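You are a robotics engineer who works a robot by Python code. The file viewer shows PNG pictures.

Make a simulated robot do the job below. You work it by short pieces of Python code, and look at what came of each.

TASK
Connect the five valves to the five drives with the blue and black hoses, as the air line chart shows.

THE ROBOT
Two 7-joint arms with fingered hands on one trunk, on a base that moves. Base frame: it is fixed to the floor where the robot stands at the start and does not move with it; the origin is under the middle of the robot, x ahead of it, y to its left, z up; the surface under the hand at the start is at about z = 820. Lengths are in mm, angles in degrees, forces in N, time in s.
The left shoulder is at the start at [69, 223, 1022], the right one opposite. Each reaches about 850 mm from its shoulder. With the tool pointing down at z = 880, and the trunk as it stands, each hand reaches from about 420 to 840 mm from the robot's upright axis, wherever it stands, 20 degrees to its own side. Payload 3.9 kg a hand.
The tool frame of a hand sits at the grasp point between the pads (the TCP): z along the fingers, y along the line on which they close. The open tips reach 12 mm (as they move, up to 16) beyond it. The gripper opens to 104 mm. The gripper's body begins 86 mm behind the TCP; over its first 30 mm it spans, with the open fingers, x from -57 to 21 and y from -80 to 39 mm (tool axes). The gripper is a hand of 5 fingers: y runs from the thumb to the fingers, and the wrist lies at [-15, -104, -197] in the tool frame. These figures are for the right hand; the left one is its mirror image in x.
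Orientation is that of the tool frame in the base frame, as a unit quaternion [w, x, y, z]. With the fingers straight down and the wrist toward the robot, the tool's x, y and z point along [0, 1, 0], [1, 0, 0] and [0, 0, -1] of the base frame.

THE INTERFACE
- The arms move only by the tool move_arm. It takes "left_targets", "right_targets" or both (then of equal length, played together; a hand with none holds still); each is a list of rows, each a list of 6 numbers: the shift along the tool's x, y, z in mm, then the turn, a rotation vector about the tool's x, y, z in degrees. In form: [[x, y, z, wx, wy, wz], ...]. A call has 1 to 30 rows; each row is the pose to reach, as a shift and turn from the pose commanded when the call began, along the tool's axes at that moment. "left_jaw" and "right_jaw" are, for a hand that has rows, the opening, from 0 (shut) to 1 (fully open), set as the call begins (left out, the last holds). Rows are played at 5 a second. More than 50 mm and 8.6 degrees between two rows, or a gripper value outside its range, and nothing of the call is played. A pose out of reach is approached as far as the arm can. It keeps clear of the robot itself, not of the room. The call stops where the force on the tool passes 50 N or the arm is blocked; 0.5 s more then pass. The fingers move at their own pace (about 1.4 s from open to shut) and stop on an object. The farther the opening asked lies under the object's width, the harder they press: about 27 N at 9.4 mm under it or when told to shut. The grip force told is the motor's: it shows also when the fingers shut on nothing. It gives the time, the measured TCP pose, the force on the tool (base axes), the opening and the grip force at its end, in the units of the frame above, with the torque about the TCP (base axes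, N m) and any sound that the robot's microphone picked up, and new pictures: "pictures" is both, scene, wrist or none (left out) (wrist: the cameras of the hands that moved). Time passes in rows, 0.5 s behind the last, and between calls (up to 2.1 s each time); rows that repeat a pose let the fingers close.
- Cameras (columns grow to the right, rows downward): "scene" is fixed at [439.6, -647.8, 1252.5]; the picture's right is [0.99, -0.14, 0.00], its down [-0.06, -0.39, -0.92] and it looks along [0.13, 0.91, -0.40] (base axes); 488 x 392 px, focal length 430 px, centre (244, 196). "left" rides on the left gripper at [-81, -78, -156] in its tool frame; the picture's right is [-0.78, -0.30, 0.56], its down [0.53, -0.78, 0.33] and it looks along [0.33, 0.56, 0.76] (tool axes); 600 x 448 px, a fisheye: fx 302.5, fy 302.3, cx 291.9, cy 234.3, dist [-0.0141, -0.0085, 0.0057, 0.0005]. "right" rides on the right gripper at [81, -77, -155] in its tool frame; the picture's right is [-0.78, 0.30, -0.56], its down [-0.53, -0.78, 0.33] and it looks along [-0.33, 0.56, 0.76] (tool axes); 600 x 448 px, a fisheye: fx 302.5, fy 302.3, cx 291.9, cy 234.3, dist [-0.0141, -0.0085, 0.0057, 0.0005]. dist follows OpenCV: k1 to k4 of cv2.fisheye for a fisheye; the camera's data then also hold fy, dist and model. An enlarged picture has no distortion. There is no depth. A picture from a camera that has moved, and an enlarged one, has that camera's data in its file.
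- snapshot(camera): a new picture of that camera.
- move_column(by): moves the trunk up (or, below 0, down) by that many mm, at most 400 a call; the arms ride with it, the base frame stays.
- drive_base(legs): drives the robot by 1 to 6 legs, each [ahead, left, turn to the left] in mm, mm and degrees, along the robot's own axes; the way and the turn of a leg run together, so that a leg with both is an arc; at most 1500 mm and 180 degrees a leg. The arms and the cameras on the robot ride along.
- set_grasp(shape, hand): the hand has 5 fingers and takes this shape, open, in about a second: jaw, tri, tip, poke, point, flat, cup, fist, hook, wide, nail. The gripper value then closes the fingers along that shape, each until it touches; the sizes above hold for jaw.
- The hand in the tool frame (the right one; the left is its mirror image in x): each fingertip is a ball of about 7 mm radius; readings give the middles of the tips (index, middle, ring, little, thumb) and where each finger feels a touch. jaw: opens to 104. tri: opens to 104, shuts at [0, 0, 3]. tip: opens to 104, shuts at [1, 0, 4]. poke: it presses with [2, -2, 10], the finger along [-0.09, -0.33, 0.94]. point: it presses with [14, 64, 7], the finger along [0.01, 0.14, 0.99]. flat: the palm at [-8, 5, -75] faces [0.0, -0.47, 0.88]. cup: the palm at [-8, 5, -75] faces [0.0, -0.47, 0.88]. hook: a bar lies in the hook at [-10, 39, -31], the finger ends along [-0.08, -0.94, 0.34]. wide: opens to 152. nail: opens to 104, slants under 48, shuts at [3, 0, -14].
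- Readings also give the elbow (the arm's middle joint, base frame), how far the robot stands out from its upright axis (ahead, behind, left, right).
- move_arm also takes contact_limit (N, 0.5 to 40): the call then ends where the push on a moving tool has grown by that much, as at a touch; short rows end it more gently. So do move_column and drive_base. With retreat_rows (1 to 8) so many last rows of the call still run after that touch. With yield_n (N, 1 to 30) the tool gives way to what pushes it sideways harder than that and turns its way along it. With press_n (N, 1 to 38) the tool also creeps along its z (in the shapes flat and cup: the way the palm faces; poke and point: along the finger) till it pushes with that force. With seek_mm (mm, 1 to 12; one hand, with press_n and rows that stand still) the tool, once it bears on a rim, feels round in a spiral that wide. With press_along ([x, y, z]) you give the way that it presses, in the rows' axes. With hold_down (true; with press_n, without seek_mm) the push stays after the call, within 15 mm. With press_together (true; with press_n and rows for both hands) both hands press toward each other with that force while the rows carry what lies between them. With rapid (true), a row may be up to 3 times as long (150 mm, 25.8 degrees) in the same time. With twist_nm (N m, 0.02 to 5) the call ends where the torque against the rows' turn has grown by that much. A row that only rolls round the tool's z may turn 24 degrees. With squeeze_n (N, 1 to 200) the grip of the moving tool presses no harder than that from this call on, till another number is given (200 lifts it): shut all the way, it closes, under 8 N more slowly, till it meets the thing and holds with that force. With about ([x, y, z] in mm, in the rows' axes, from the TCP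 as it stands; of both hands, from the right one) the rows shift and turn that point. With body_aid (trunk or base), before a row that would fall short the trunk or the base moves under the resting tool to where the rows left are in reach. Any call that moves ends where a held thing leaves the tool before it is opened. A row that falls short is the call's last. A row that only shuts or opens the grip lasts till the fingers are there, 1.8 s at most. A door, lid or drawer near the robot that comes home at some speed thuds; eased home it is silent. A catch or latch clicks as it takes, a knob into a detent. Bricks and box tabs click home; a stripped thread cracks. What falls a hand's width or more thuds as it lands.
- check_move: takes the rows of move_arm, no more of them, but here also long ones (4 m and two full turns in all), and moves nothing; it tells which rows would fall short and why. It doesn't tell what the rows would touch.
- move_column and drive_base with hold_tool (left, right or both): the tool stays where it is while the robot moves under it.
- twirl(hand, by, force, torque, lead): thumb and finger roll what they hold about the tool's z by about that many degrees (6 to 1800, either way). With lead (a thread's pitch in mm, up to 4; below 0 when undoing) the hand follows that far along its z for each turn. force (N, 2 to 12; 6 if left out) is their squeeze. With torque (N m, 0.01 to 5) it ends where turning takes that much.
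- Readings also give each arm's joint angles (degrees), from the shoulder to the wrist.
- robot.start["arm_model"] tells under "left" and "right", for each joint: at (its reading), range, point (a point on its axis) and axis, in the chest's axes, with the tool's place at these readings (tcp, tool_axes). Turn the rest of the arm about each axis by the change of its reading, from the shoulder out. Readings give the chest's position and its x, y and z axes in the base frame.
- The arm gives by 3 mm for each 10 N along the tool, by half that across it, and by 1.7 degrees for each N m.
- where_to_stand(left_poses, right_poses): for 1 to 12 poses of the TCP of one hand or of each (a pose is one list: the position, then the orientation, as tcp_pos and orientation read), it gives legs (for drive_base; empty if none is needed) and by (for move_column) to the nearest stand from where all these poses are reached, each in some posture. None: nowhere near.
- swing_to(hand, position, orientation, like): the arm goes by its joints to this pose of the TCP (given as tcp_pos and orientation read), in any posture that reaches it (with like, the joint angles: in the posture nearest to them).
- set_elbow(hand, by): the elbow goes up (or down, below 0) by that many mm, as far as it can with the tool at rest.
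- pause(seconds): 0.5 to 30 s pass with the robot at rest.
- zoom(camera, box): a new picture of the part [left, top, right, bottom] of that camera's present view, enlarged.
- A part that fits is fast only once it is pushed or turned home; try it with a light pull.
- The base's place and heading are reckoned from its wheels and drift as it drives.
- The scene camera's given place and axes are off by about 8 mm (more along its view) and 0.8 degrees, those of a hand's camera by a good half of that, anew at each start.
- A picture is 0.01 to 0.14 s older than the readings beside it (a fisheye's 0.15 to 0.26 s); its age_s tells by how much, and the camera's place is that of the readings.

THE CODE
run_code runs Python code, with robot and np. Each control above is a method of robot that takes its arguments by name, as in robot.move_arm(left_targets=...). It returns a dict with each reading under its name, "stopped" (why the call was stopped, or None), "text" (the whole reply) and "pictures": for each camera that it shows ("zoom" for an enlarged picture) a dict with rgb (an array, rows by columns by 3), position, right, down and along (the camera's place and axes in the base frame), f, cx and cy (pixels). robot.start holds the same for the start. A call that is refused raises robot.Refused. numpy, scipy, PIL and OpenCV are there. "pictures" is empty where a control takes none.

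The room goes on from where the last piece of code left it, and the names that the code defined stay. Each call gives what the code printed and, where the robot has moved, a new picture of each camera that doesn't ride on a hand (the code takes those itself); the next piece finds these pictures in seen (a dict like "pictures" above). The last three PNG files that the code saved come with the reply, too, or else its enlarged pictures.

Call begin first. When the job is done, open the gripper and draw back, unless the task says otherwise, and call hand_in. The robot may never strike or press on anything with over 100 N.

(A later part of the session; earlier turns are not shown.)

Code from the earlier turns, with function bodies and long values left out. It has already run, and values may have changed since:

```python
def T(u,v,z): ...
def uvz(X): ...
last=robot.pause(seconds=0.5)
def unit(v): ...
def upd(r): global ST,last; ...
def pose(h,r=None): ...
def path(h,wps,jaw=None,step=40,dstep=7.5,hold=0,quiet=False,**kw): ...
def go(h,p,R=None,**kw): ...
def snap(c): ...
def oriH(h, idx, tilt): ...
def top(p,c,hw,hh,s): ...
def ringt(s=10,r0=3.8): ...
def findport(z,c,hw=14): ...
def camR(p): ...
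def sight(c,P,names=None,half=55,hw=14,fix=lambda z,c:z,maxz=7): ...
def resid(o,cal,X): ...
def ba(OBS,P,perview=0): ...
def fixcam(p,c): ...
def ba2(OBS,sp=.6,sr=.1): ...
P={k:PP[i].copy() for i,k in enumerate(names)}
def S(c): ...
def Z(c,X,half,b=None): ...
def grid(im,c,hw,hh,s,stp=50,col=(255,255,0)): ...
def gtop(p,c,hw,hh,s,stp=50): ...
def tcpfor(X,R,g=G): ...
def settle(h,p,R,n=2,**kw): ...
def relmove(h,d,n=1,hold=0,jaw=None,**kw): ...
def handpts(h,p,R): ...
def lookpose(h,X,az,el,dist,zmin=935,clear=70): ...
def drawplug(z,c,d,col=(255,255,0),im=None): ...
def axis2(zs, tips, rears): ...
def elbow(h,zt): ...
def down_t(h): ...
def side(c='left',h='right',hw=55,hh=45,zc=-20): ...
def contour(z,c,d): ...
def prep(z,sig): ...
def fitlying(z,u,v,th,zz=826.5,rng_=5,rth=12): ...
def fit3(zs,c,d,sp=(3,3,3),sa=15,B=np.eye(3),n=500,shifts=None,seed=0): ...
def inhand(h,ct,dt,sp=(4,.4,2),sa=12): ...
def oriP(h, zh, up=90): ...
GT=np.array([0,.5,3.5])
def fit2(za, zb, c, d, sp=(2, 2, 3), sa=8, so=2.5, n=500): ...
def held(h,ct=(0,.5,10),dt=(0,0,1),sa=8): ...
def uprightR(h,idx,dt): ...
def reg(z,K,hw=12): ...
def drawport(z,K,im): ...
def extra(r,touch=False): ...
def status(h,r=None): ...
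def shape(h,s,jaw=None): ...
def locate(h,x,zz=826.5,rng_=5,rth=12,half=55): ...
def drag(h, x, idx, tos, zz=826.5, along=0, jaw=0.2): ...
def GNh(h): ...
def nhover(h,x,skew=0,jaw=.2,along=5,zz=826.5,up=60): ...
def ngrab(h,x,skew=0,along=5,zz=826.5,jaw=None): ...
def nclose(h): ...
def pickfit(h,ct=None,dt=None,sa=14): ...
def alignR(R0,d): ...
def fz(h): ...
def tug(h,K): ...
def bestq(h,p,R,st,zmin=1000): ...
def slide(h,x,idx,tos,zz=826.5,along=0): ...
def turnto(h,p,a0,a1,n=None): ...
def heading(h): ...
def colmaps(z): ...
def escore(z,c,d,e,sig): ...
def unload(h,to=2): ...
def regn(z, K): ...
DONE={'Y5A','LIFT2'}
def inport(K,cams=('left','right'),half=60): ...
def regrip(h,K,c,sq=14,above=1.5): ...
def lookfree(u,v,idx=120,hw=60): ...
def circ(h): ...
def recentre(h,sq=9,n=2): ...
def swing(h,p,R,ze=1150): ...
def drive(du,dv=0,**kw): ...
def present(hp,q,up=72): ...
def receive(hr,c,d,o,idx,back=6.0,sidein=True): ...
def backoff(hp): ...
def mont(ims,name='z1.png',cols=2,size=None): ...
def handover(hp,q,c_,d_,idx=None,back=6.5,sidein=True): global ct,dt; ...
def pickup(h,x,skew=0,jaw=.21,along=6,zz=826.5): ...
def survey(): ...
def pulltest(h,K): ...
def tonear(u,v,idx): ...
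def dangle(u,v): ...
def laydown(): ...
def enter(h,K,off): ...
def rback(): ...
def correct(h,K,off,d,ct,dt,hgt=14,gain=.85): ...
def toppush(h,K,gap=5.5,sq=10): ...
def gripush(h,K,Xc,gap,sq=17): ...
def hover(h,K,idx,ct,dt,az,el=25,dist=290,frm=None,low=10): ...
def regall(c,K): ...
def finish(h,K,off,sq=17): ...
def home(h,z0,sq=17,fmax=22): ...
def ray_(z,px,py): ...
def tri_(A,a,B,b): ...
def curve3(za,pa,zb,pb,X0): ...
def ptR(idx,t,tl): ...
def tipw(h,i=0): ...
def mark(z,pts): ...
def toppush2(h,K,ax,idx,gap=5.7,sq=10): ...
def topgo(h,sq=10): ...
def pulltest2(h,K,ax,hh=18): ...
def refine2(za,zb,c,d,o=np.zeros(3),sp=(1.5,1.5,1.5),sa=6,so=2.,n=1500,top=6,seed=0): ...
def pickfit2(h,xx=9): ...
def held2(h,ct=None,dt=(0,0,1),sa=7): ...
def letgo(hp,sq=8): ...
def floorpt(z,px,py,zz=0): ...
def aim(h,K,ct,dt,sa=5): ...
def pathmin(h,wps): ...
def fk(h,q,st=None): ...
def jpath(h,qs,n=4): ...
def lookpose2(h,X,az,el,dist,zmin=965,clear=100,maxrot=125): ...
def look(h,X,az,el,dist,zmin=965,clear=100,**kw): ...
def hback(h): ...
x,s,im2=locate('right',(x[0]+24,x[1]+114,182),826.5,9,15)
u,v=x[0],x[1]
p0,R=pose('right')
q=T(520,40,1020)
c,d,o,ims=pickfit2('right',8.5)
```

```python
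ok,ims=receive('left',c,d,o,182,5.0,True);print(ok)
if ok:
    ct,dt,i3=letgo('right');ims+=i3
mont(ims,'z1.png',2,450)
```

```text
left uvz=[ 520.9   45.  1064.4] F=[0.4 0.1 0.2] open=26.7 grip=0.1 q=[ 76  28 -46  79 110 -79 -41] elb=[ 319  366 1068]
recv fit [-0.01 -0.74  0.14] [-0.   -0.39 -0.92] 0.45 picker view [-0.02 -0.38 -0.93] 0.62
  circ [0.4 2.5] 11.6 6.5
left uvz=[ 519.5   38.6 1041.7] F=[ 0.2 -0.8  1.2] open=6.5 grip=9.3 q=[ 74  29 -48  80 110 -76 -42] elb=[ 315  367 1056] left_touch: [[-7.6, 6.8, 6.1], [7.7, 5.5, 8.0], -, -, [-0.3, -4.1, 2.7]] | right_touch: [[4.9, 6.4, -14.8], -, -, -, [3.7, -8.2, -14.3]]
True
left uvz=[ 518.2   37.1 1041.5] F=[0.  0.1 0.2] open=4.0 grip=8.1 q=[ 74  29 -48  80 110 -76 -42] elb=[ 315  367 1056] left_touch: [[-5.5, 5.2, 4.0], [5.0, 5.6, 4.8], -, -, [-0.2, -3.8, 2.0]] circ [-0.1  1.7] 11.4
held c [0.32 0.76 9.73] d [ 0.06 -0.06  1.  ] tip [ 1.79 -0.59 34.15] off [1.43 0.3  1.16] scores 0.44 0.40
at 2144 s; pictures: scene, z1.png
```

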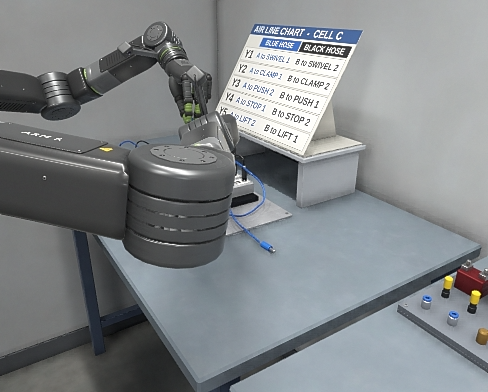

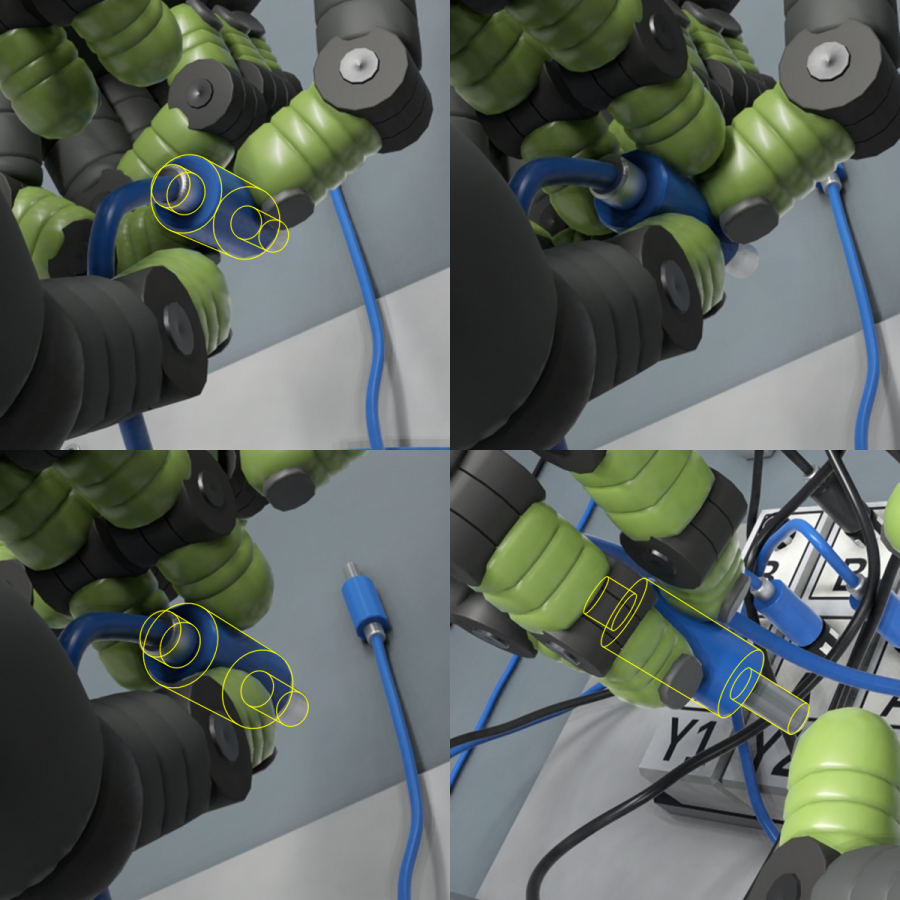

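```python
backoff('right');K='Y4A'
off,d,ct2,dt2,ims=hover('left',K,208,ct,dt,232,el=26,dist=300,frm=T(-14,-2,0),low=7)
mont(ims+[S('right'),S('left')],'z1.png',2,500)
```

```text
right uvz=[ 472.5 -146.8 1039.8] F=[ 0.1  0.4 -0.5] open=27.6 grip=0.0 q=[ 89  55 -67 117  78 -73  52] elb=[ 239 -483 1130]
left uvz=[613.5  89.2 927.2] F=[0.1 0.9 0.1] open=3.0 grip=7.8 q=[ 76  26 -60  67  88 -69 -29] elb=[ 322  353 1060] [0.5 1.9]
right uvz=[630.2 -78.1 987.7] F=[-0.2  0.2 -0.1] open=27.6 grip=0.1 q=[ 78  44 -78  99  45 -24   1] elb=[ 277 -436 1081]
aim tip off [ 1.56 -0.4  14.56] own [ 1.52 -0.38 14.56] tilt [-1.21 -0.12] port [ 0.17 -0.39] [-0.19  0.08] sc 0.93 0.90 0.39 0.51
at 2157 s; pictures: scene, z1.png
```

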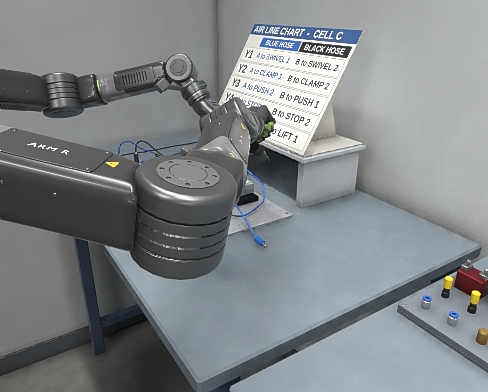

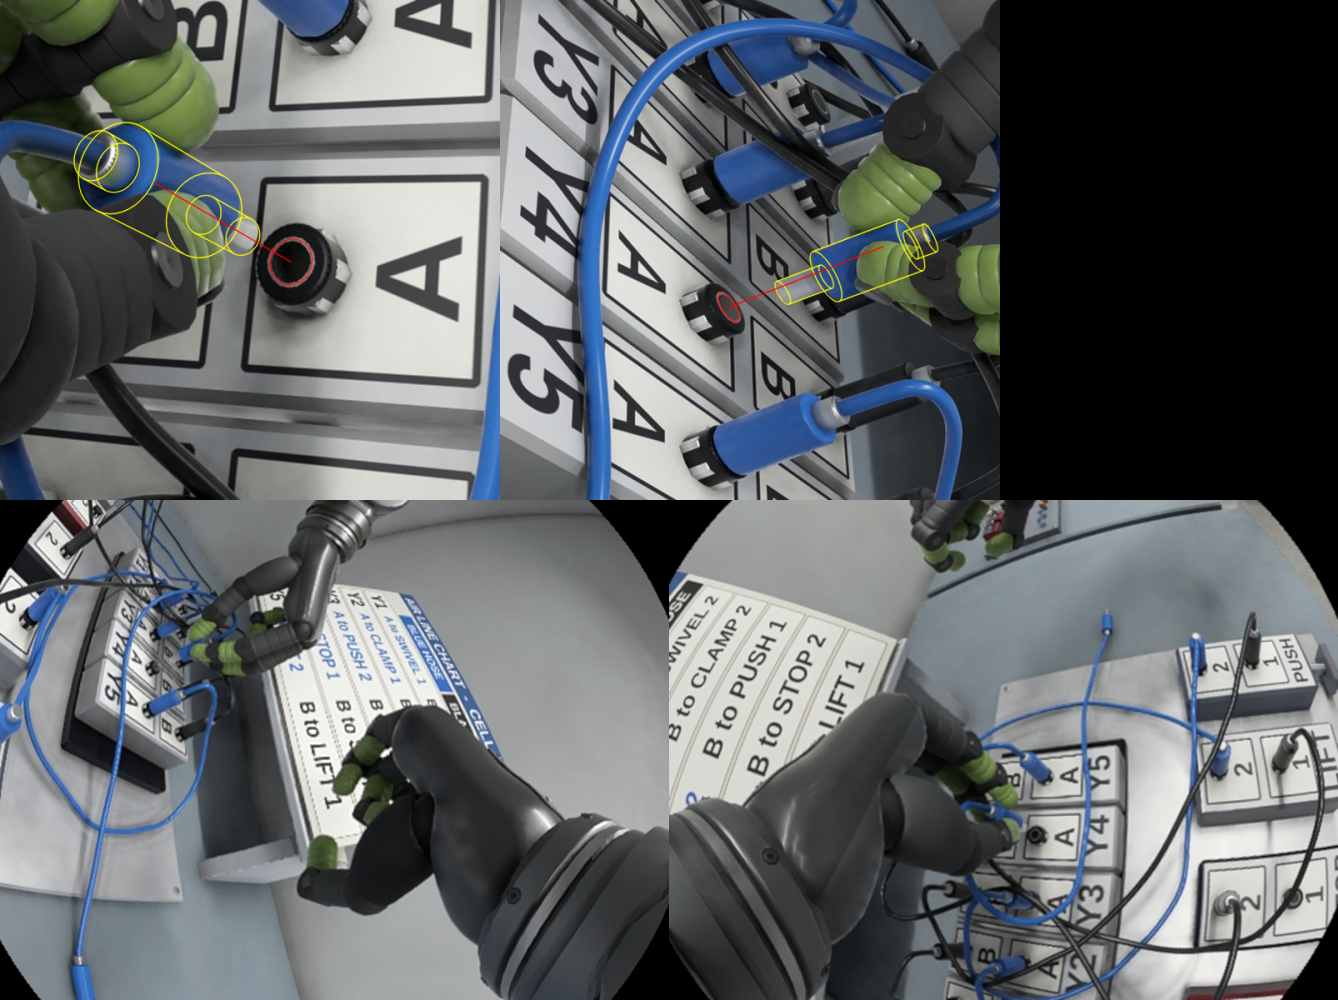

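```python
def home(h,z0,sq=17,fmax=22):
    log=[];ok=False
    for i in range(18):
        f=fz(h);lat=np.clip(f[:2]*.35,-1.2,1.2)*(np.linalg.norm(f[:2])>1.2)
        relmove(h,T(lat[0],lat[1],-2.5 if f[2]<11 else -1.5),2,hold=2,jaw=0,squeeze_n=float(np.clip(f[2]+6,9,sq)))
        dep=z0-pose(h)[0][2];f=fz(h);log.append('%.1f:%.1f(%.0f)'%(dep,f[2],np.linalg.norm(f[:2])))
        if 'snap' in last['text']: ok=True;break
        if f[2]>fmax or dep>19 or last['stopped'] or np.linalg.norm(f[:2])>6.5: break
    print('home',' '.join(log));return ok
def gripush(h,K,Xc,gap,sq=17):
    Rn=oriH(h,heading(h),0);cu=np.r_[Xc[:2],P[K][2]+gap+15]
    settle(h,tcpfor(cu,Rn,np.array([0,-.5,3.5])),Rn,step=3,n=1)
    relmove(h,[0,0,0],1,hold=5,jaw=0,squeeze_n=7);recentre(h,7);print(status(h),extra(last,True))
    return home(h,pose(h)[0][2]+12.5-gap,sq=sq,fmax=21)
off,d,ct2,dt2,ims=correct('left',K,off,d,ct2,dt2,hgt=12,gain=.6)
if np.linalg.norm(off[:2])<3.5:
    ok,z0,i2=finish('left',K,off);ims+=i2;print(ok)
mont(ims,'z1.png',2,500)
```

```text
aim tip off [ 0.67  0.53 13.17] own [ 0.71  0.51 13.17] tilt [-1.22  0.12] port [-1.02  0.46] [0.44 1.41] sc 0.93 0.89 0.41 0.52
enter 0.1:0.5 3.2:1.9 2.6:3.8 7.3:3.4 7.0:5.9 8.8:6.9 9.4:9.5 [0.7 0.8 9.5] [-0.3  2.2]
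unloaded [-0.02 -0.42  2.05] 3.9
  circ [-0.2 -0.5] 12.2 3.8
left uvz=[613.   88.2 903.5] F=[-0.1  0.2  0. ] open=3.8 grip=4.8 q=[ 75  26 -64  69  84 -66 -28] elb=[ 322  353 1056] left_touch: [[-5.6, 3.7, 4.1], [3.7, 3.0, 3.8], -, -, [-0.2, -5.3, 2.9]]
home 9.1:3.0(2) 9.3:6.4(1) 10.0:9.4(2) 10.5:11.5(2) 13.9:9.3(8)
snap False
[[-10.1, 3.8, 2.9], [10.5, -0.7, 1.4], [24.7, -5.8, -65.6], [37.2, -6.4, -70.0], [1.1, -4.1, 1.5]]
False
at 2177 s; pictures: scene, z1.png
```

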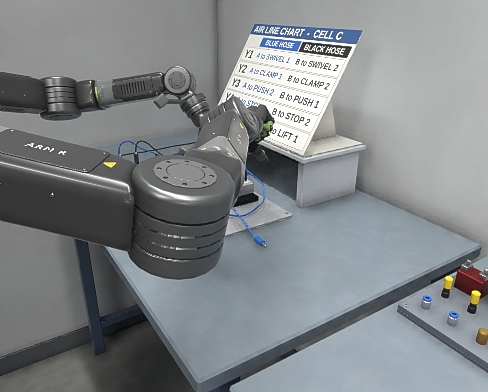

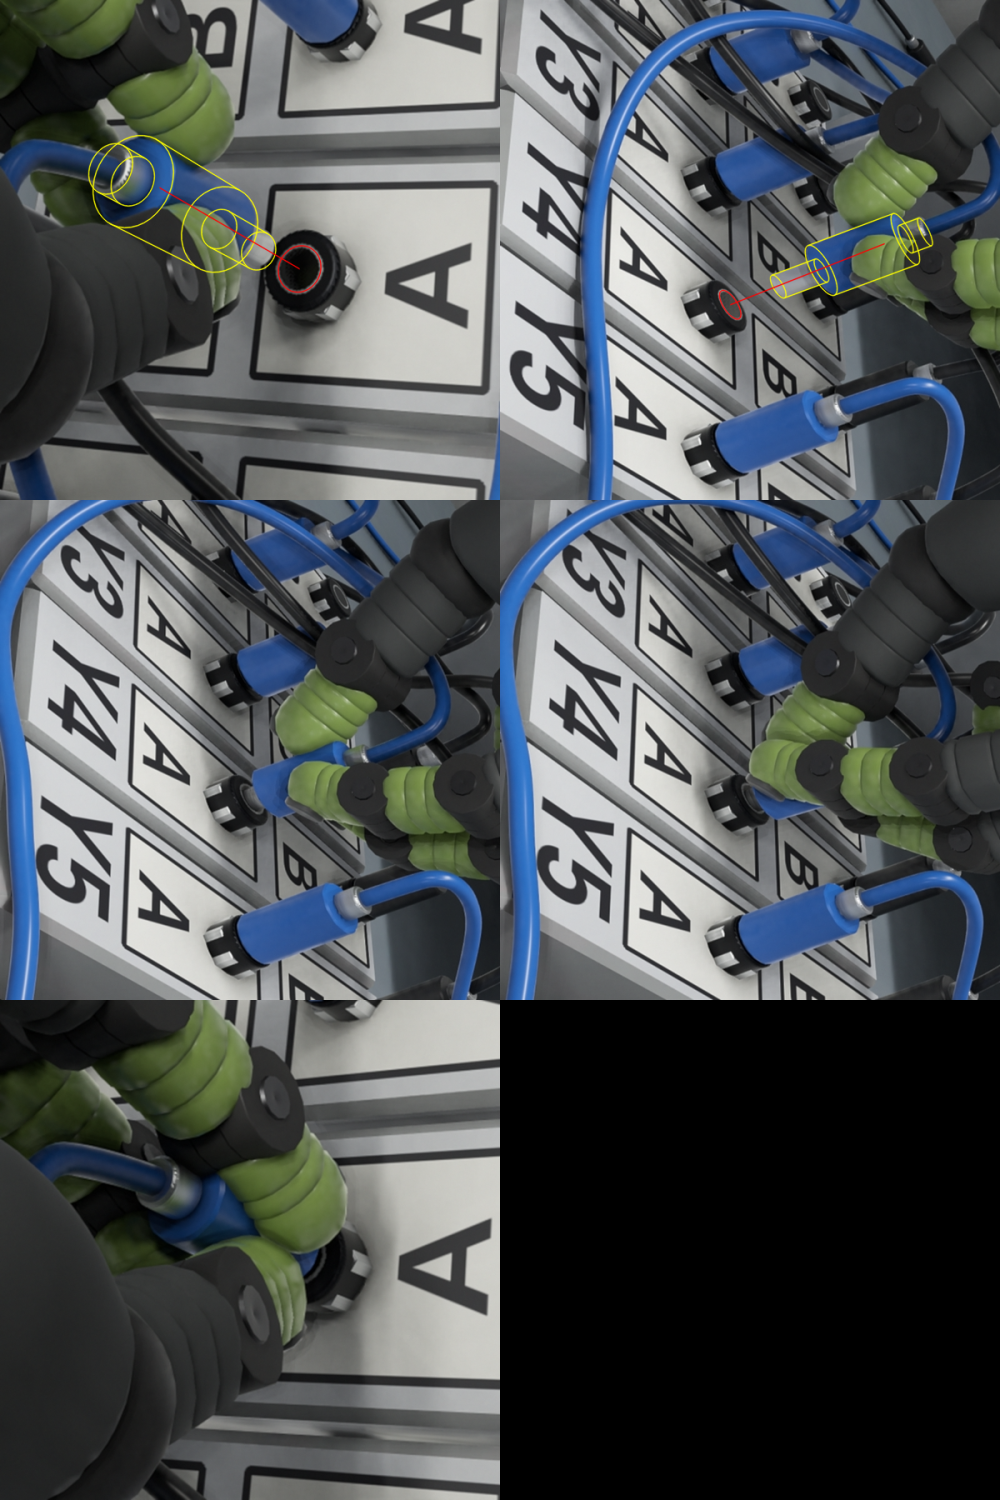

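```python
def release_in_port(h,axp):
    unload(h,3);Rm=pose(h)[1]
    relmove(h,[0,0,0],1,hold=4,jaw=.22);print(status(h),extra(last,True))
    p=pose(h)[0];go(h,np.r_[axp[:2],p[2]+3],Rm,step=3);relmove(h,T(0,0,32),4,contact_limit=3,hold=2);print(status(h))
axp=T(612.6,88.6,900)
release_in_port('left',axp)
c,d,xx,ims=inport(K);gap=xx[2]
Rn=oriH('left',208,0);q=tcpfor(np.r_[axp[:2],P[K][2]+gap+24+8.5],Rn,np.array([0,-.3,3.5]))
relmove('left',[0,0,0],1,hold=3,jaw=.16)
settle('left',q,Rn,step=4,n=2,contact_limit=3,hold=1);print(status('left'),extra(last,True))
relmove('left',[0,0,0],1,hold=5,jaw=0,squeeze_n=4);print(status('left'),extra(last,True),last['left_fingertips'],circ('left'))
X=P[K]+[0,0,18]
mont(ims+[Z(c_,X,40) for c_ in('left','right')],'z1.png',2,550)
```

```text
unloaded [-4.21  5.6   3.57] 0.0
left uvz=[609.6  93.5 896.7] F=[-2.5  2.5  0.7] open=22.0 grip=0.0 q=[ 74  27 -63  70  84 -66 -28] elb=[ 319  359 1054] 
left uvz=[614.1  86.7 929.9] F=[ 0.5 -0.3  0.4] open=21.9 grip=0.1 q=[ 78  26 -62  69  84 -69 -26] elb=[ 323  352 1066]
inport tilt(tip dir) u,v, gap, off [-0.7  2.2  4.3  0.1 -0.2] 0.49
left uvz=[611.9  87.2 918.2] F=[0.4 0.1 0.2] open=16.2 grip=0.1 q=[ 76  26 -62  69  84 -68 -27] elb=[ 325  347 1063] 
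left uvz=[612.5  87.3 917.7] F=[-0.3  1.2  1.1] open=0.0 grip=3.6 q=[ 76  26 -62  69  84 -68 -27] elb=[ 325  347 1063] left_touch: [-, [3.6, 3.5, 6.9], -, -, [-1.1, -2.2, 5.5]] [[-8.1, -1.8, 3.3], [9.1, 4.9, 4.1], [25.3, -6.6, -61.3], [35.8, -7.1, -67.7], [-0.3, -7.0, 3.2]] (array([0.23, 2.24]), np.float64(9.259466343600407))
at 2190 s; pictures: scene, z1.png
```

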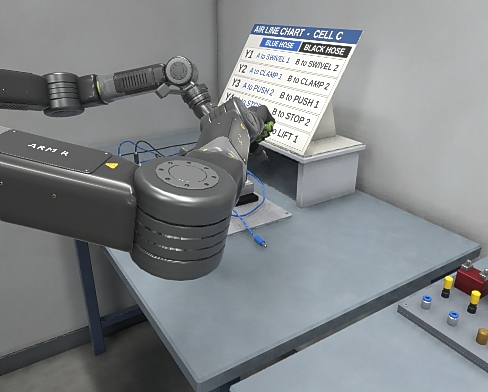

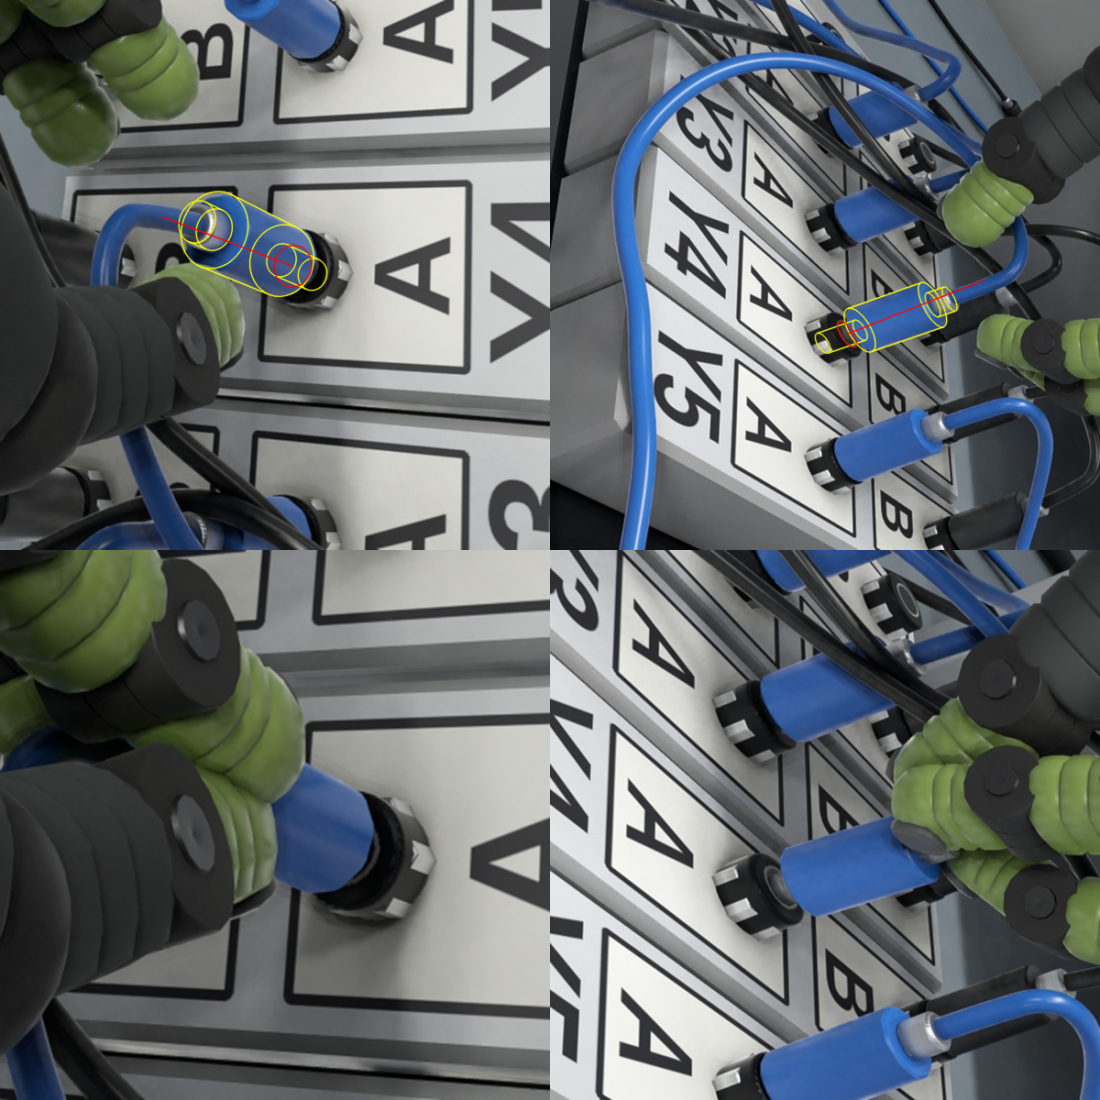

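```python
Rm=pose('left')[1]
relmove('left',T(0,0,.5),1,hold=3,jaw=.16)
q=q+Rm@[-.3,3.2,0]-[0,0,.7]
settle('left',q,Rn,step=4,n=2,hold=1);print(status('left'),extra(last,True))
relmove('left',[0,0,0],1,hold=5,jaw=0,squeeze_n=4);print(status('left'),extra(last,True),last['left_fingertips'],circ('left'))
mont([Z(c_,X,40) for c_ in('left','right')],'z1.png',2,550)
```

```text
left uvz=[614.3  86.5 916.4] F=[ 0.5 -0.8 -0.4] open=15.7 grip=0.0 q=[ 76  26 -62  68  84 -69 -27] elb=[ 323  351 1064] 
left uvz=[614.5  86.7 916.6] F=[-0.1  0.5  0.3] open=0.1 grip=3.6 q=[ 76  26 -62  68  84 -68 -27] elb=[ 323  351 1064] left_touch: [[-4.3, 0.7, 5.0], [4.3, 1.8, 11.7], -, -, [0.1, -5.8, 5.0]] [[-8.6, 2.4, 2.8], [7.9, 4.7, 4.8], [25.0, -6.4, -60.3], [36.0, -7.6, -66.1], [-0.7, -11.1, 2.7]] (array([ 0.34, -1.43]), np.float64(9.728495536645253))
at 2195 s; pictures: scene, z1.png
```

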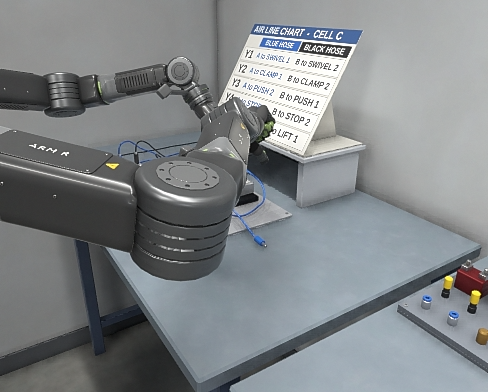

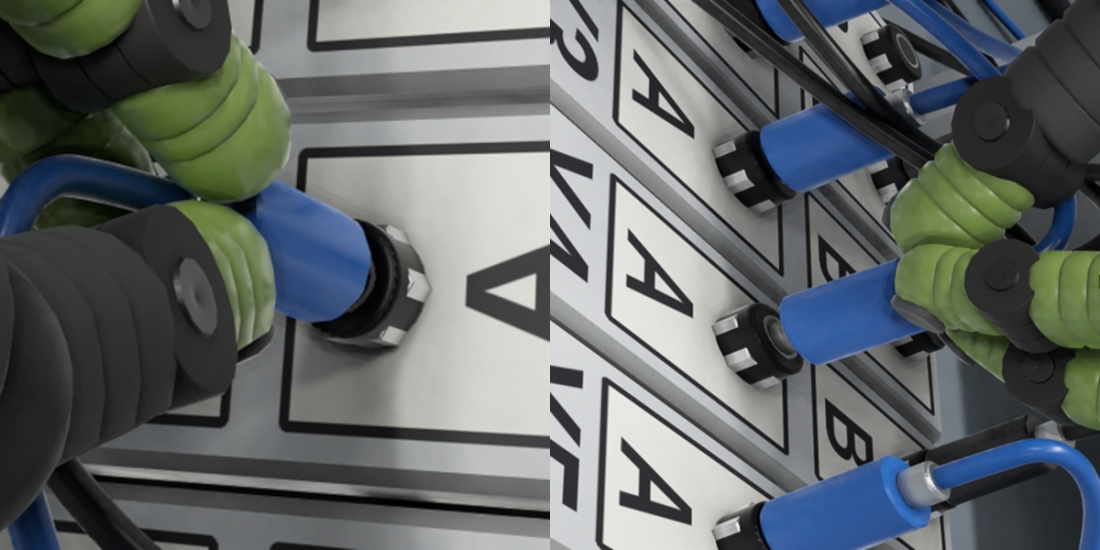

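```python
def wiggle(h):
    for dd_ in (T(-1.5,1,0),T(-1,-2,-.3),T(2,-1,0),T(1.5,1.5,-.5),T(-1.5,1.5,-.5),T(-1,-1.5,-.5)):
        relmove(h,dd_,2,hold=2,jaw=0,squeeze_n=11);print(status(h)[:64])
        if 'snap' in last['text']: return True
        if fz(h)[2]>27: break
    return False
cc,r=circ('left');p,Rm=pose('left');axp=p+Rm@[cc[0],cc[1],3]
ok=topgo('left');print(ok,status('left'),extra(last,True))
if not ok and fz('left')[2]>18: ok=wiggle('left')
X=P[K]+[0,0,14]
ims=[Z(c_,X,40) for c_ in('left','right')]
if ok: ims.append(pulltest2('left',K,axp));DONE.add(K)
mont(ims,'z1.png',3,450)
```

```text
closed [[-8.6, 2.4, 2.8], [7.9, 4.7, 4.8]] [-0.7, -11.1, 2.7] [-0.1  0.6  0.4]
top -0.7:2.6 -0.7:5.9 -1.0:7.3 0.1:12.2 0.3:13.5 0.5:15.7 0.8:16.4 0.9:19.3 1.1:22.0
False left uvz=[615.8  86.7 913.5] F=[-0.2  0.5 22. ] open=0.1 grip=9.8 q=[ 76  26 -62  68  84 -67 -28] elb=[ 321  348 1055] left_touch: [[-4.6, 1.0, 7.4], [3.6, 3.6, 10.5], -, -, [0.2, -5.2, 4.0]]
left uvz=[615.5  85.5 912.9] F=[ 1.5  0.4 20.7] open=0.1 grip=10
left uvz=[615.4  85.4 912.9] F=[ 3.8  1.2 21. ] open=0.1 grip=11
left uvz=[615.7  84.9 912.6] F=[ 0.7  3.3 20.7] open=0.1 grip=10
left uvz=[615.9  85.1 912.5] F=[-1.6  2.1 20.6] open=0.1 grip=11
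left uvz=[615.6  85.5 912.4] F=[ 0.8  0.5 20.2] open=0.1 grip=10
   >> heard: snap
left uvz=[613.5  87.9 909. ] F=[ 2.   1.1 17.5] open=0.1 grip=10
unloaded [ 1.91 -0.22  1.76] 0.1
left uvz=[613.5  90.5 899.5] F=[-0.3  0.4  0.3] open=4.1 grip=8.8 q=[ 75  26 -64  69  84 -66 -28] elb=[ 323  353 1056] (array([-2.35,  1.92]), np.float64(11.518434513074505))
pull [-1.   1.  -5.6] rise 1.2 [-1.4  3.2]
left uvz=[ 615.2   87.9 1009.8] F=[-0.6 -1.3 -1. ] open=22.6 grip=0.1 q=[ 85  25 -60  68  86 -77 -24] elb=[ 334  343 1109]
at 2228 s; pictures: scene, z1.png
```

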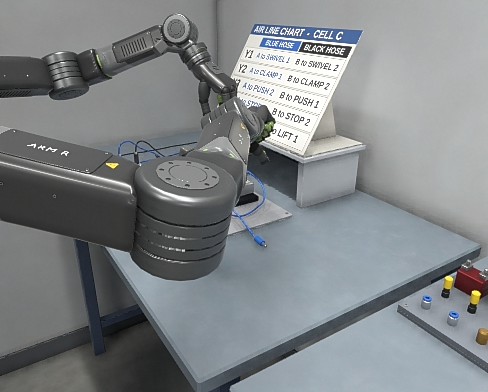

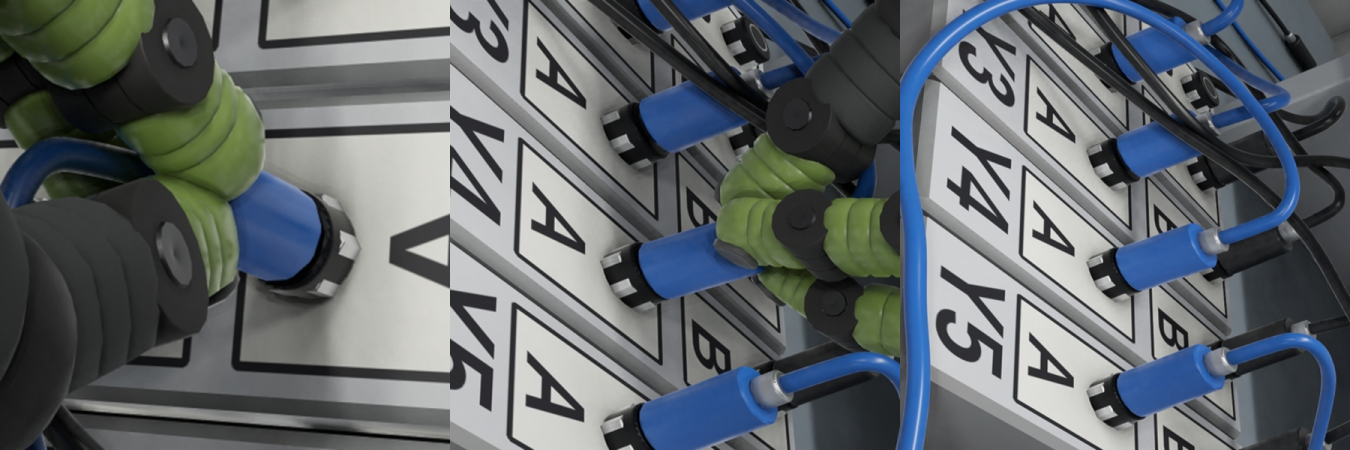

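```python
go('left',T(560,260,1090),oriH('left',205,0))
if hback('right'):
    ims=lookfree(570,-160,100)
    mont(ims,'z1.png',2,600)
```

```text
right uvz=[ 497.  -169.2 1049.8] F=[ 0.2 -0.5  0. ] open=27.6 grip=0.2 q=[ 95  49 -72 114  69 -85  53] elb=[ 263 -460 1157]
right uvz=[ 621.5 -198.9  930.4] F=[ 0.2 -0.8  0.6] open=27.6 grip=0.0 q=[ 91  42 -89  87  65 -60  41] elb=[ 291 -432 1130]
at 2237 s; pictures: scene, z1.png
```

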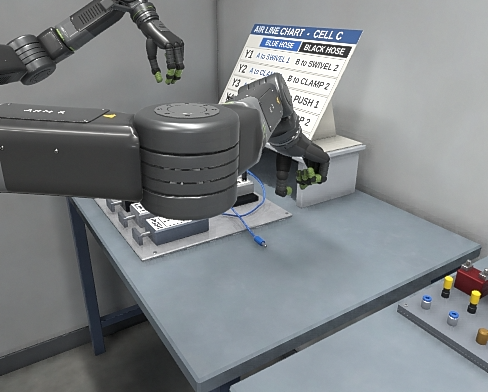

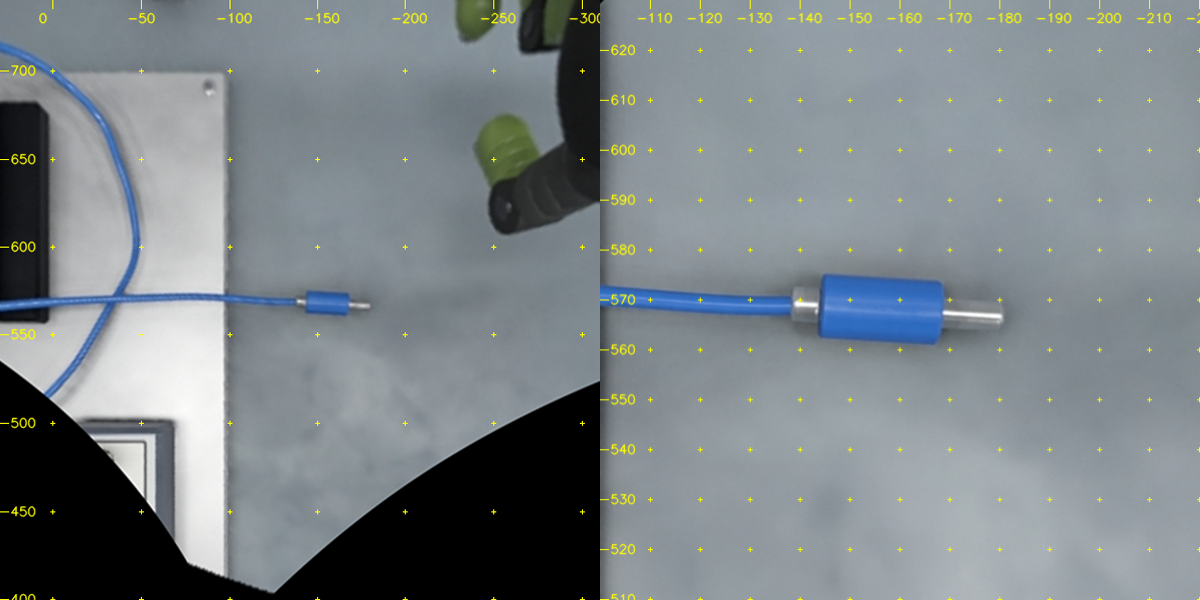

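```python
x,s,im=locate('right',(568,-156,266.5),826.5,5,10)
c_,d_,ims=pickup('right',x,jaw=.2,along=7)
if c_ is not None and last['right_opening']>4:
    q=T(520,0,1015)
    go('left',T(500,200,1090),oriH('left',200,0),jaw=.25)
    ok=present('right',q)
    go('left',q+T(-15,125,70),oriH('left',200,0),jaw=.25)
    c,d,o,i2=pickfit2('right',c_[0]+1);ims+=i2
mont(ims,'z1.png',2,450)
```

```text
plug [ 568.1 -156.   266.5] score 0.59
right uvz=[ 568.9 -164.1  834.2] F=[ 0.3 -0.1  0.2] open=20.3 grip=0.1 q=[ 82  40 -94  98  44 -66  74] elb=[ 294 -421 1089]
plug [ 569.2 -155.9  266.6] score 0.62
plug [ 569.3 -157.7  266.5] score 0.67
   >> stopped in row 11 (right hand): contact
right uvz=[ 569.6 -169.2  813.4] F=[-0.8  0.   1.4] open=20.5 grip=0.0 q=[ 80  40 -95  97  42 -63  74] elb=[ 290 -418 1082] STOP right_touch: [[6.1, 13.7, -6.7], -, -, -, -] | stopped in row 11 (right hand): contact
right uvz=[ 569.  -167.8  811.2] F=[ 0.  -0.   2.5] open=9.2 grip=5.1 q=[ 80  40 -95  96  42 -63  74] elb=[ 288 -419 1083] right_touch: [[5.4, 7.2, -12.4], -, -, -, [3.3, -7.2, -15.5]]
right uvz=[ 568.  -167.3  820.9] F=[-0.2 -0.1  0. ] open=6.2 grip=12.9 q=[ 81  40 -94  97  42 -64  74] elb=[ 286 -421 1082] right_touch: [[4.4, 5.4, -13.8], -, -, -, [2.9, -7.0, -14.0]]
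inhand [  9.51  -0.45 -12.42] [-0.99  0.12  0.  ] 0.65
right uvz=[ 521.9   -0.3 1012.9] F=[0.5 0.2 0.1] open=6.1 grip=13.6 q=[ 67  46 -70 108  68 -20  83] elb=[ 255 -443 1041]
pick c [ 16.07  -1.98 -11.4 ] d [-1.    0.02  0.02] world [ 520.31   -6.57 1031.83] [ 0.05 -0.29 -0.96] off [-0.44 -1.12  0.71] scores 0.64 0.39
at 2256 s; pictures: scene, z1.png
```

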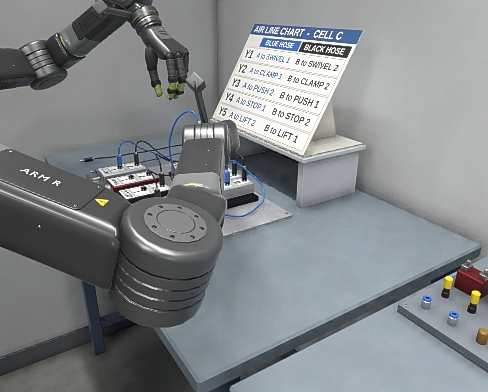

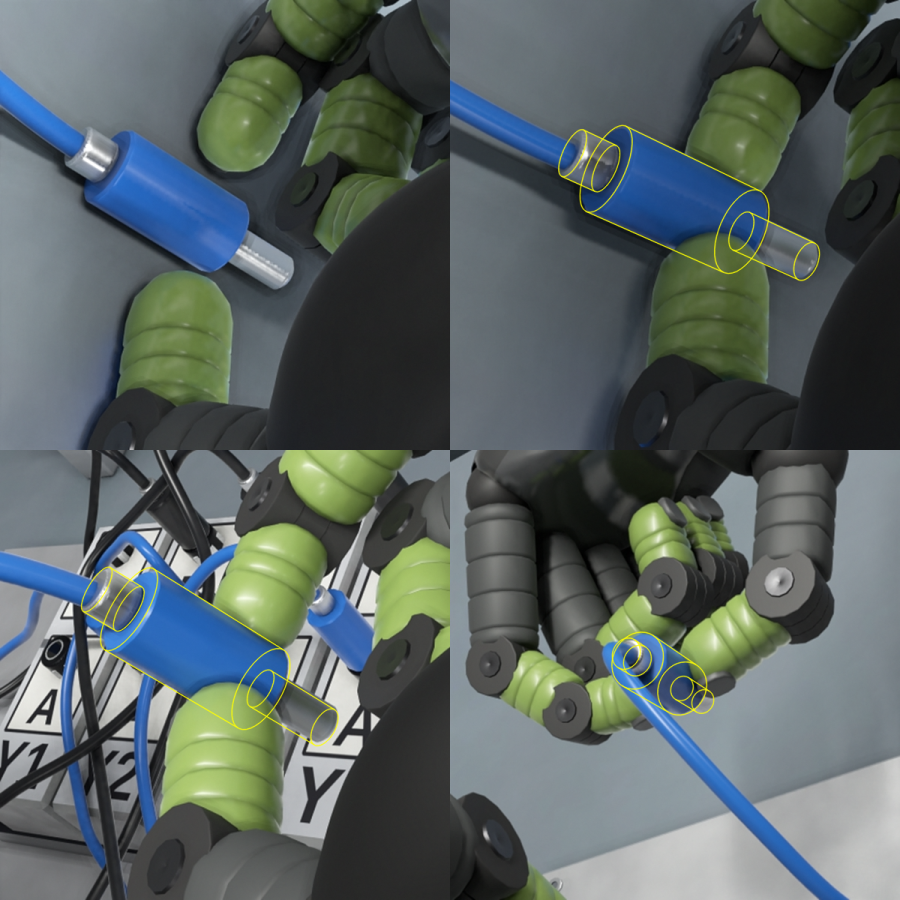

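```python
ok,ims=receive('left',c,d,o,175,4.5,False);print(ok)
if ok:
    ct,dt,i3=letgo('right');ims+=i3
mont(ims,'z1.png',2,450)
```

```text
left uvz=[ 518.3   -0.  1065. ] F=[ 0.4 -0.6 -0.8] open=27.2 grip=0.0 q=[ 80  23 -51  80 105 -78 -44] elb=[ 335  338 1083]
recv fit [-3.75 -0.04 -0.05] [ 0.17 -0.32 -0.93] 0.28 picker view [ 0.09 -0.27 -0.96] 0.26
POOR FIT
False
at 2258 s; pictures: scene, z1.png
```

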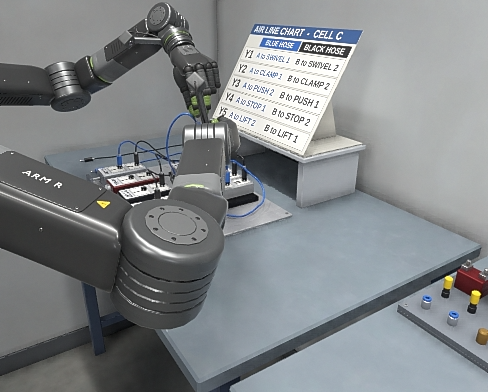

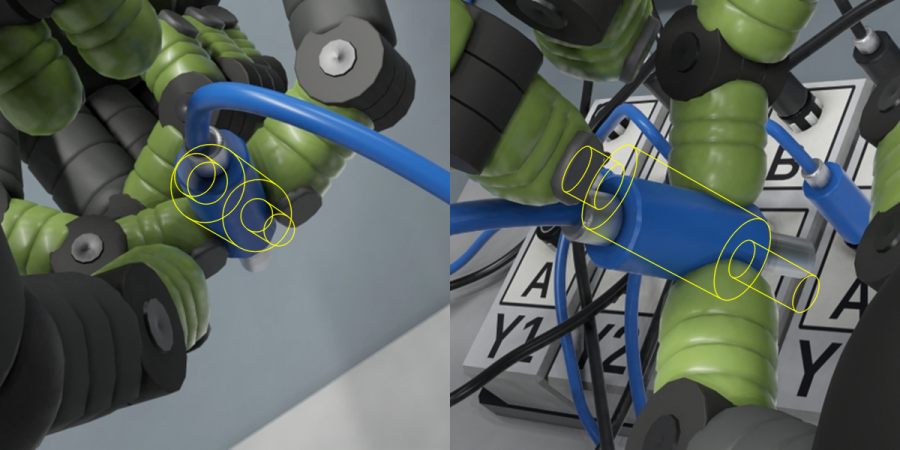

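```python
print(status('right'),extra(last,True))
c0=c+T(-4,0,-1);za=Z('right',c0,50);zb=Z('left',c0,50)
c1,d1,o1,s1,s2=refine2(za,zb,c0,unit(T(.38,-.28,-.88)),sp=(2,2,2),sa=8,n=2500)
print(uvz(c1),uvz(d1),uvz(o1),s1,s2)
mont([drawplug(za,c1,d1),drawplug(zb,c1+o1,d1)],'z1.png',2,600)
```

```text
right uvz=[ 521.8   -0.6 1015.1] F=[ 0.5  0.1 -0.2] open=5.5 grip=13.1 q=[ 67  46 -70 108  68 -20  83] elb=[ 254 -449 1041] right_touch: [[9.6, 3.2, -13.9], -, -, -, [6.6, -8.2, -14.8]]
[ 517.27   -8.17 1031.91] [ 0.36 -0.25 -0.9 ] [-0.78 -1.76  1.17] 0.6173755348617872 0.45604375543362763
at 2258 s; pictures: z1.png
```

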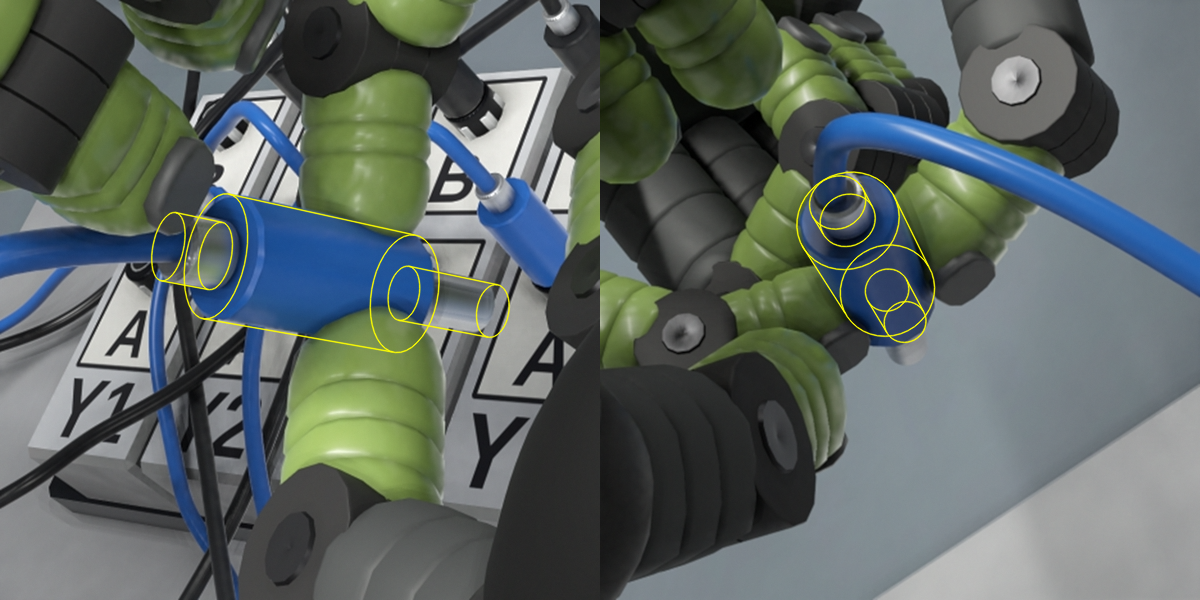

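```python
d1=unit(T(.40,-.19,-.9));cc=c1+o1
RL=alignR(oriH('left',175,0),d1);q_=tcpfor(cc-5.5*d1,RL,GT)
path('left',[(q_-20*d1,RL)],step=4,dstep=4,hold=1);print(status('left'))
za=Z('right',c1,50);zb=Z('left',c1,50)
c2,d2,o2,s1,s2=refine2(za,zb,c1,d1,o=o1,sp=(1.5,1.5,1.5),sa=7,n=2500)
print(uvz(c2),uvz(d2),uvz(o2),s1,s2)
mont([drawplug(za,c2,d2),drawplug(zb,c2+o2,d2)],'z1.png',2,600)
```

```text
left uvz=[ 506.2   -2.1 1059.9] F=[-0.  -0.3 -0.1] open=27.2 grip=0.0 q=[ 79  29 -54 100  87 -69 -38] elb=[ 323  367 1078]
[ 517.7    -7.66 1031.51] [ 0.38 -0.12 -0.92] [-0.9  -1.29  0.58] 0.44970308860671143 0.5336226878004248
at 2260 s; pictures: scene, z1.png
```

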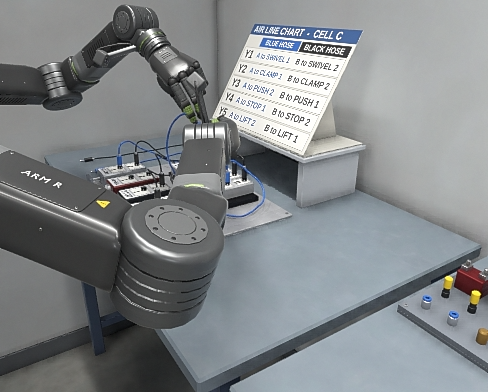

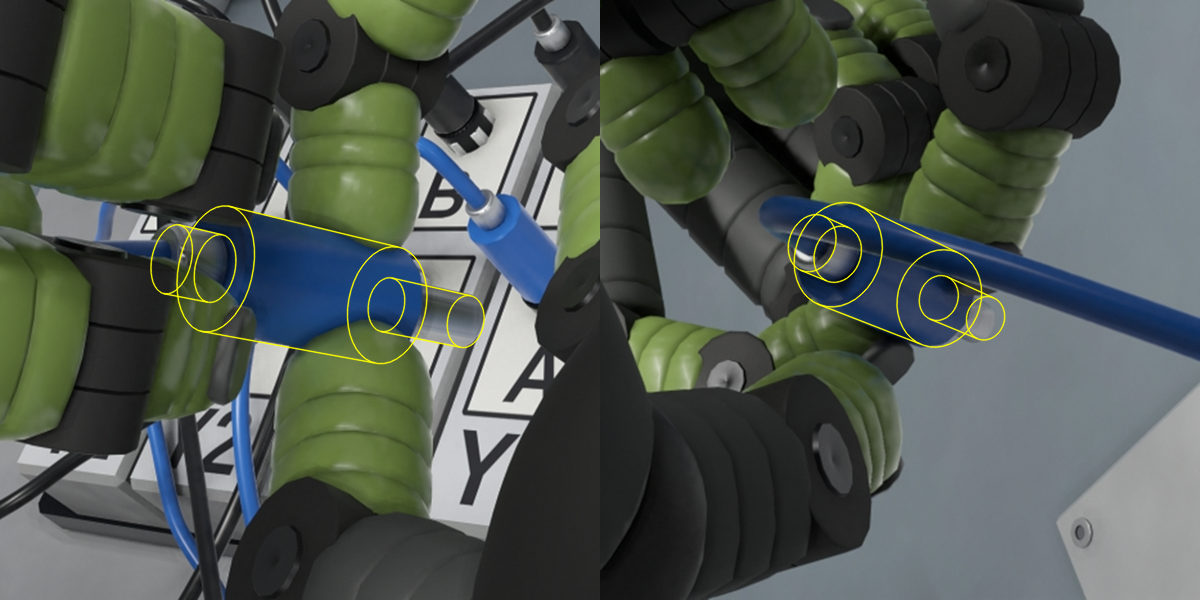

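```python
RL=alignR(oriH('left',175,0),unit(d2+d1*.5));cc=c2+o2
go('left',tcpfor(cc-5*d2,RL,GT),RL,step=3,contact_limit=3.5);print(status('left'),extra(last,True))
relmove('left',[0,0,0],1,hold=6,jaw=0,squeeze_n=9)
c3,r=recentre('left');print(status('left'),extra(last,True))
ims=[Z('left',cc,50),Z('right',cc,50)]
if abs(c3[0])<2.2 and 10.5<r<13.3:
    ct,dt,i3=letgo('right');ims+=i3
mont(ims,'z1.png',2,450)
```

```text
left uvz=[ 514.5   -8.1 1040.8] F=[ 0.1  0.3 -0.4] open=27.2 grip=0.0 q=[ 79  27 -56  98  85 -70 -39] elb=[ 328  356 1075] right_touch: [[10.5, 2.4, -13.8], -, -, -, [6.2, -7.9, -15.6]]
  circ [-2.7  1.8] 12.8 7.7
  circ [-2.2  1.9] 14.0 11.2
left uvz=[ 511.2   -8.6 1038.7] F=[ 0.7 -1.2  1. ] open=11.2 grip=5.9 q=[ 79  27 -56  99  85 -69 -38] elb=[ 327  361 1076] left_touch: [[-12.2, 12.9, 9.5], [6.5, 5.7, 3.3], -, -, [1.5, -4.5, 2.6]] | right_touch: [[10.0, 2.8, -13.7], -, -, -, [5.6, -10.0, -16.0]]
at 2270 s; pictures: scene, z1.png
```

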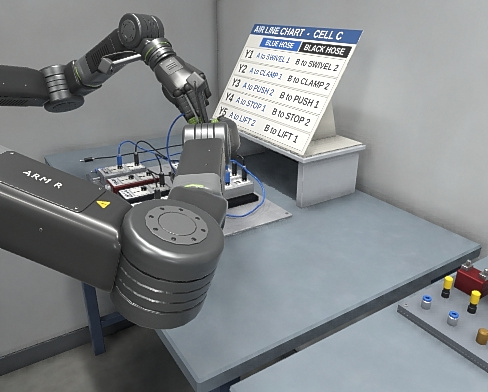

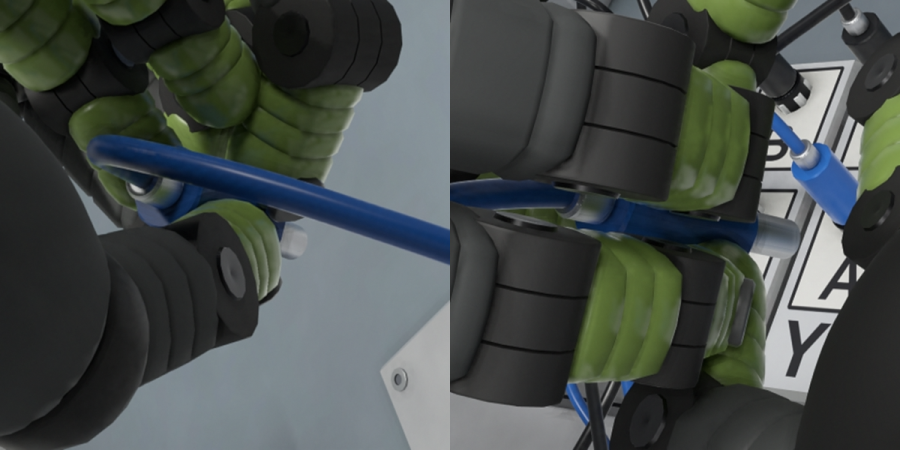

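```python
p,Rm=pose('left');Xg=p+Rm@np.array([1.2,1.2,3.5])
relmove('left',[0,0,0],1,hold=3,jaw=.21)
RL=alignR(oriH('left',188,0),Rm[:,2]);Xg=Xg-2.2*Rm[:,2]
settle('left',tcpfor(Xg,RL,np.array([0,1,3.5])),RL,step=3,dstep=4,n=1,hold=1);print(status('left'),extra(last,True))
relmove('left',[0,0,0],1,hold=6,jaw=0,squeeze_n=9);print(circ('left'),status('left'),extra(last,True))
mont([Z('left',cc,50),Z('right',cc,50)],'z1.png',2,500)
```

```text
left uvz=[ 512.    -9.9 1041.7] F=[ 0.   0.3 -0.2] open=23.5 grip=0.0 q=[ 77  29 -57 104  76 -65 -22] elb=[ 318  370 1071] right_touch: [[9.7, 2.6, -14.9], -, -, -, [5.9, -8.1, -14.6]]
(array([0.17, 0.38]), np.float64(11.986479823022473)) left uvz=[ 512.2  -10.1 1042. ] F=[ 0.7 -0.3  0.5] open=4.7 grip=7.3 q=[ 77  29 -57 104  76 -65 -22] elb=[ 318  370 1071] left_touch: [[-10.5, 5.8, 8.5], [4.8, 4.6, 4.1], -, -, [-0.5, -5.5, 2.7]] | right_touch: [[11.0, 3.3, -13.8], -, -, -, [6.1, -10.9, -16.2]]
at 2276 s; pictures: scene, z1.png
```

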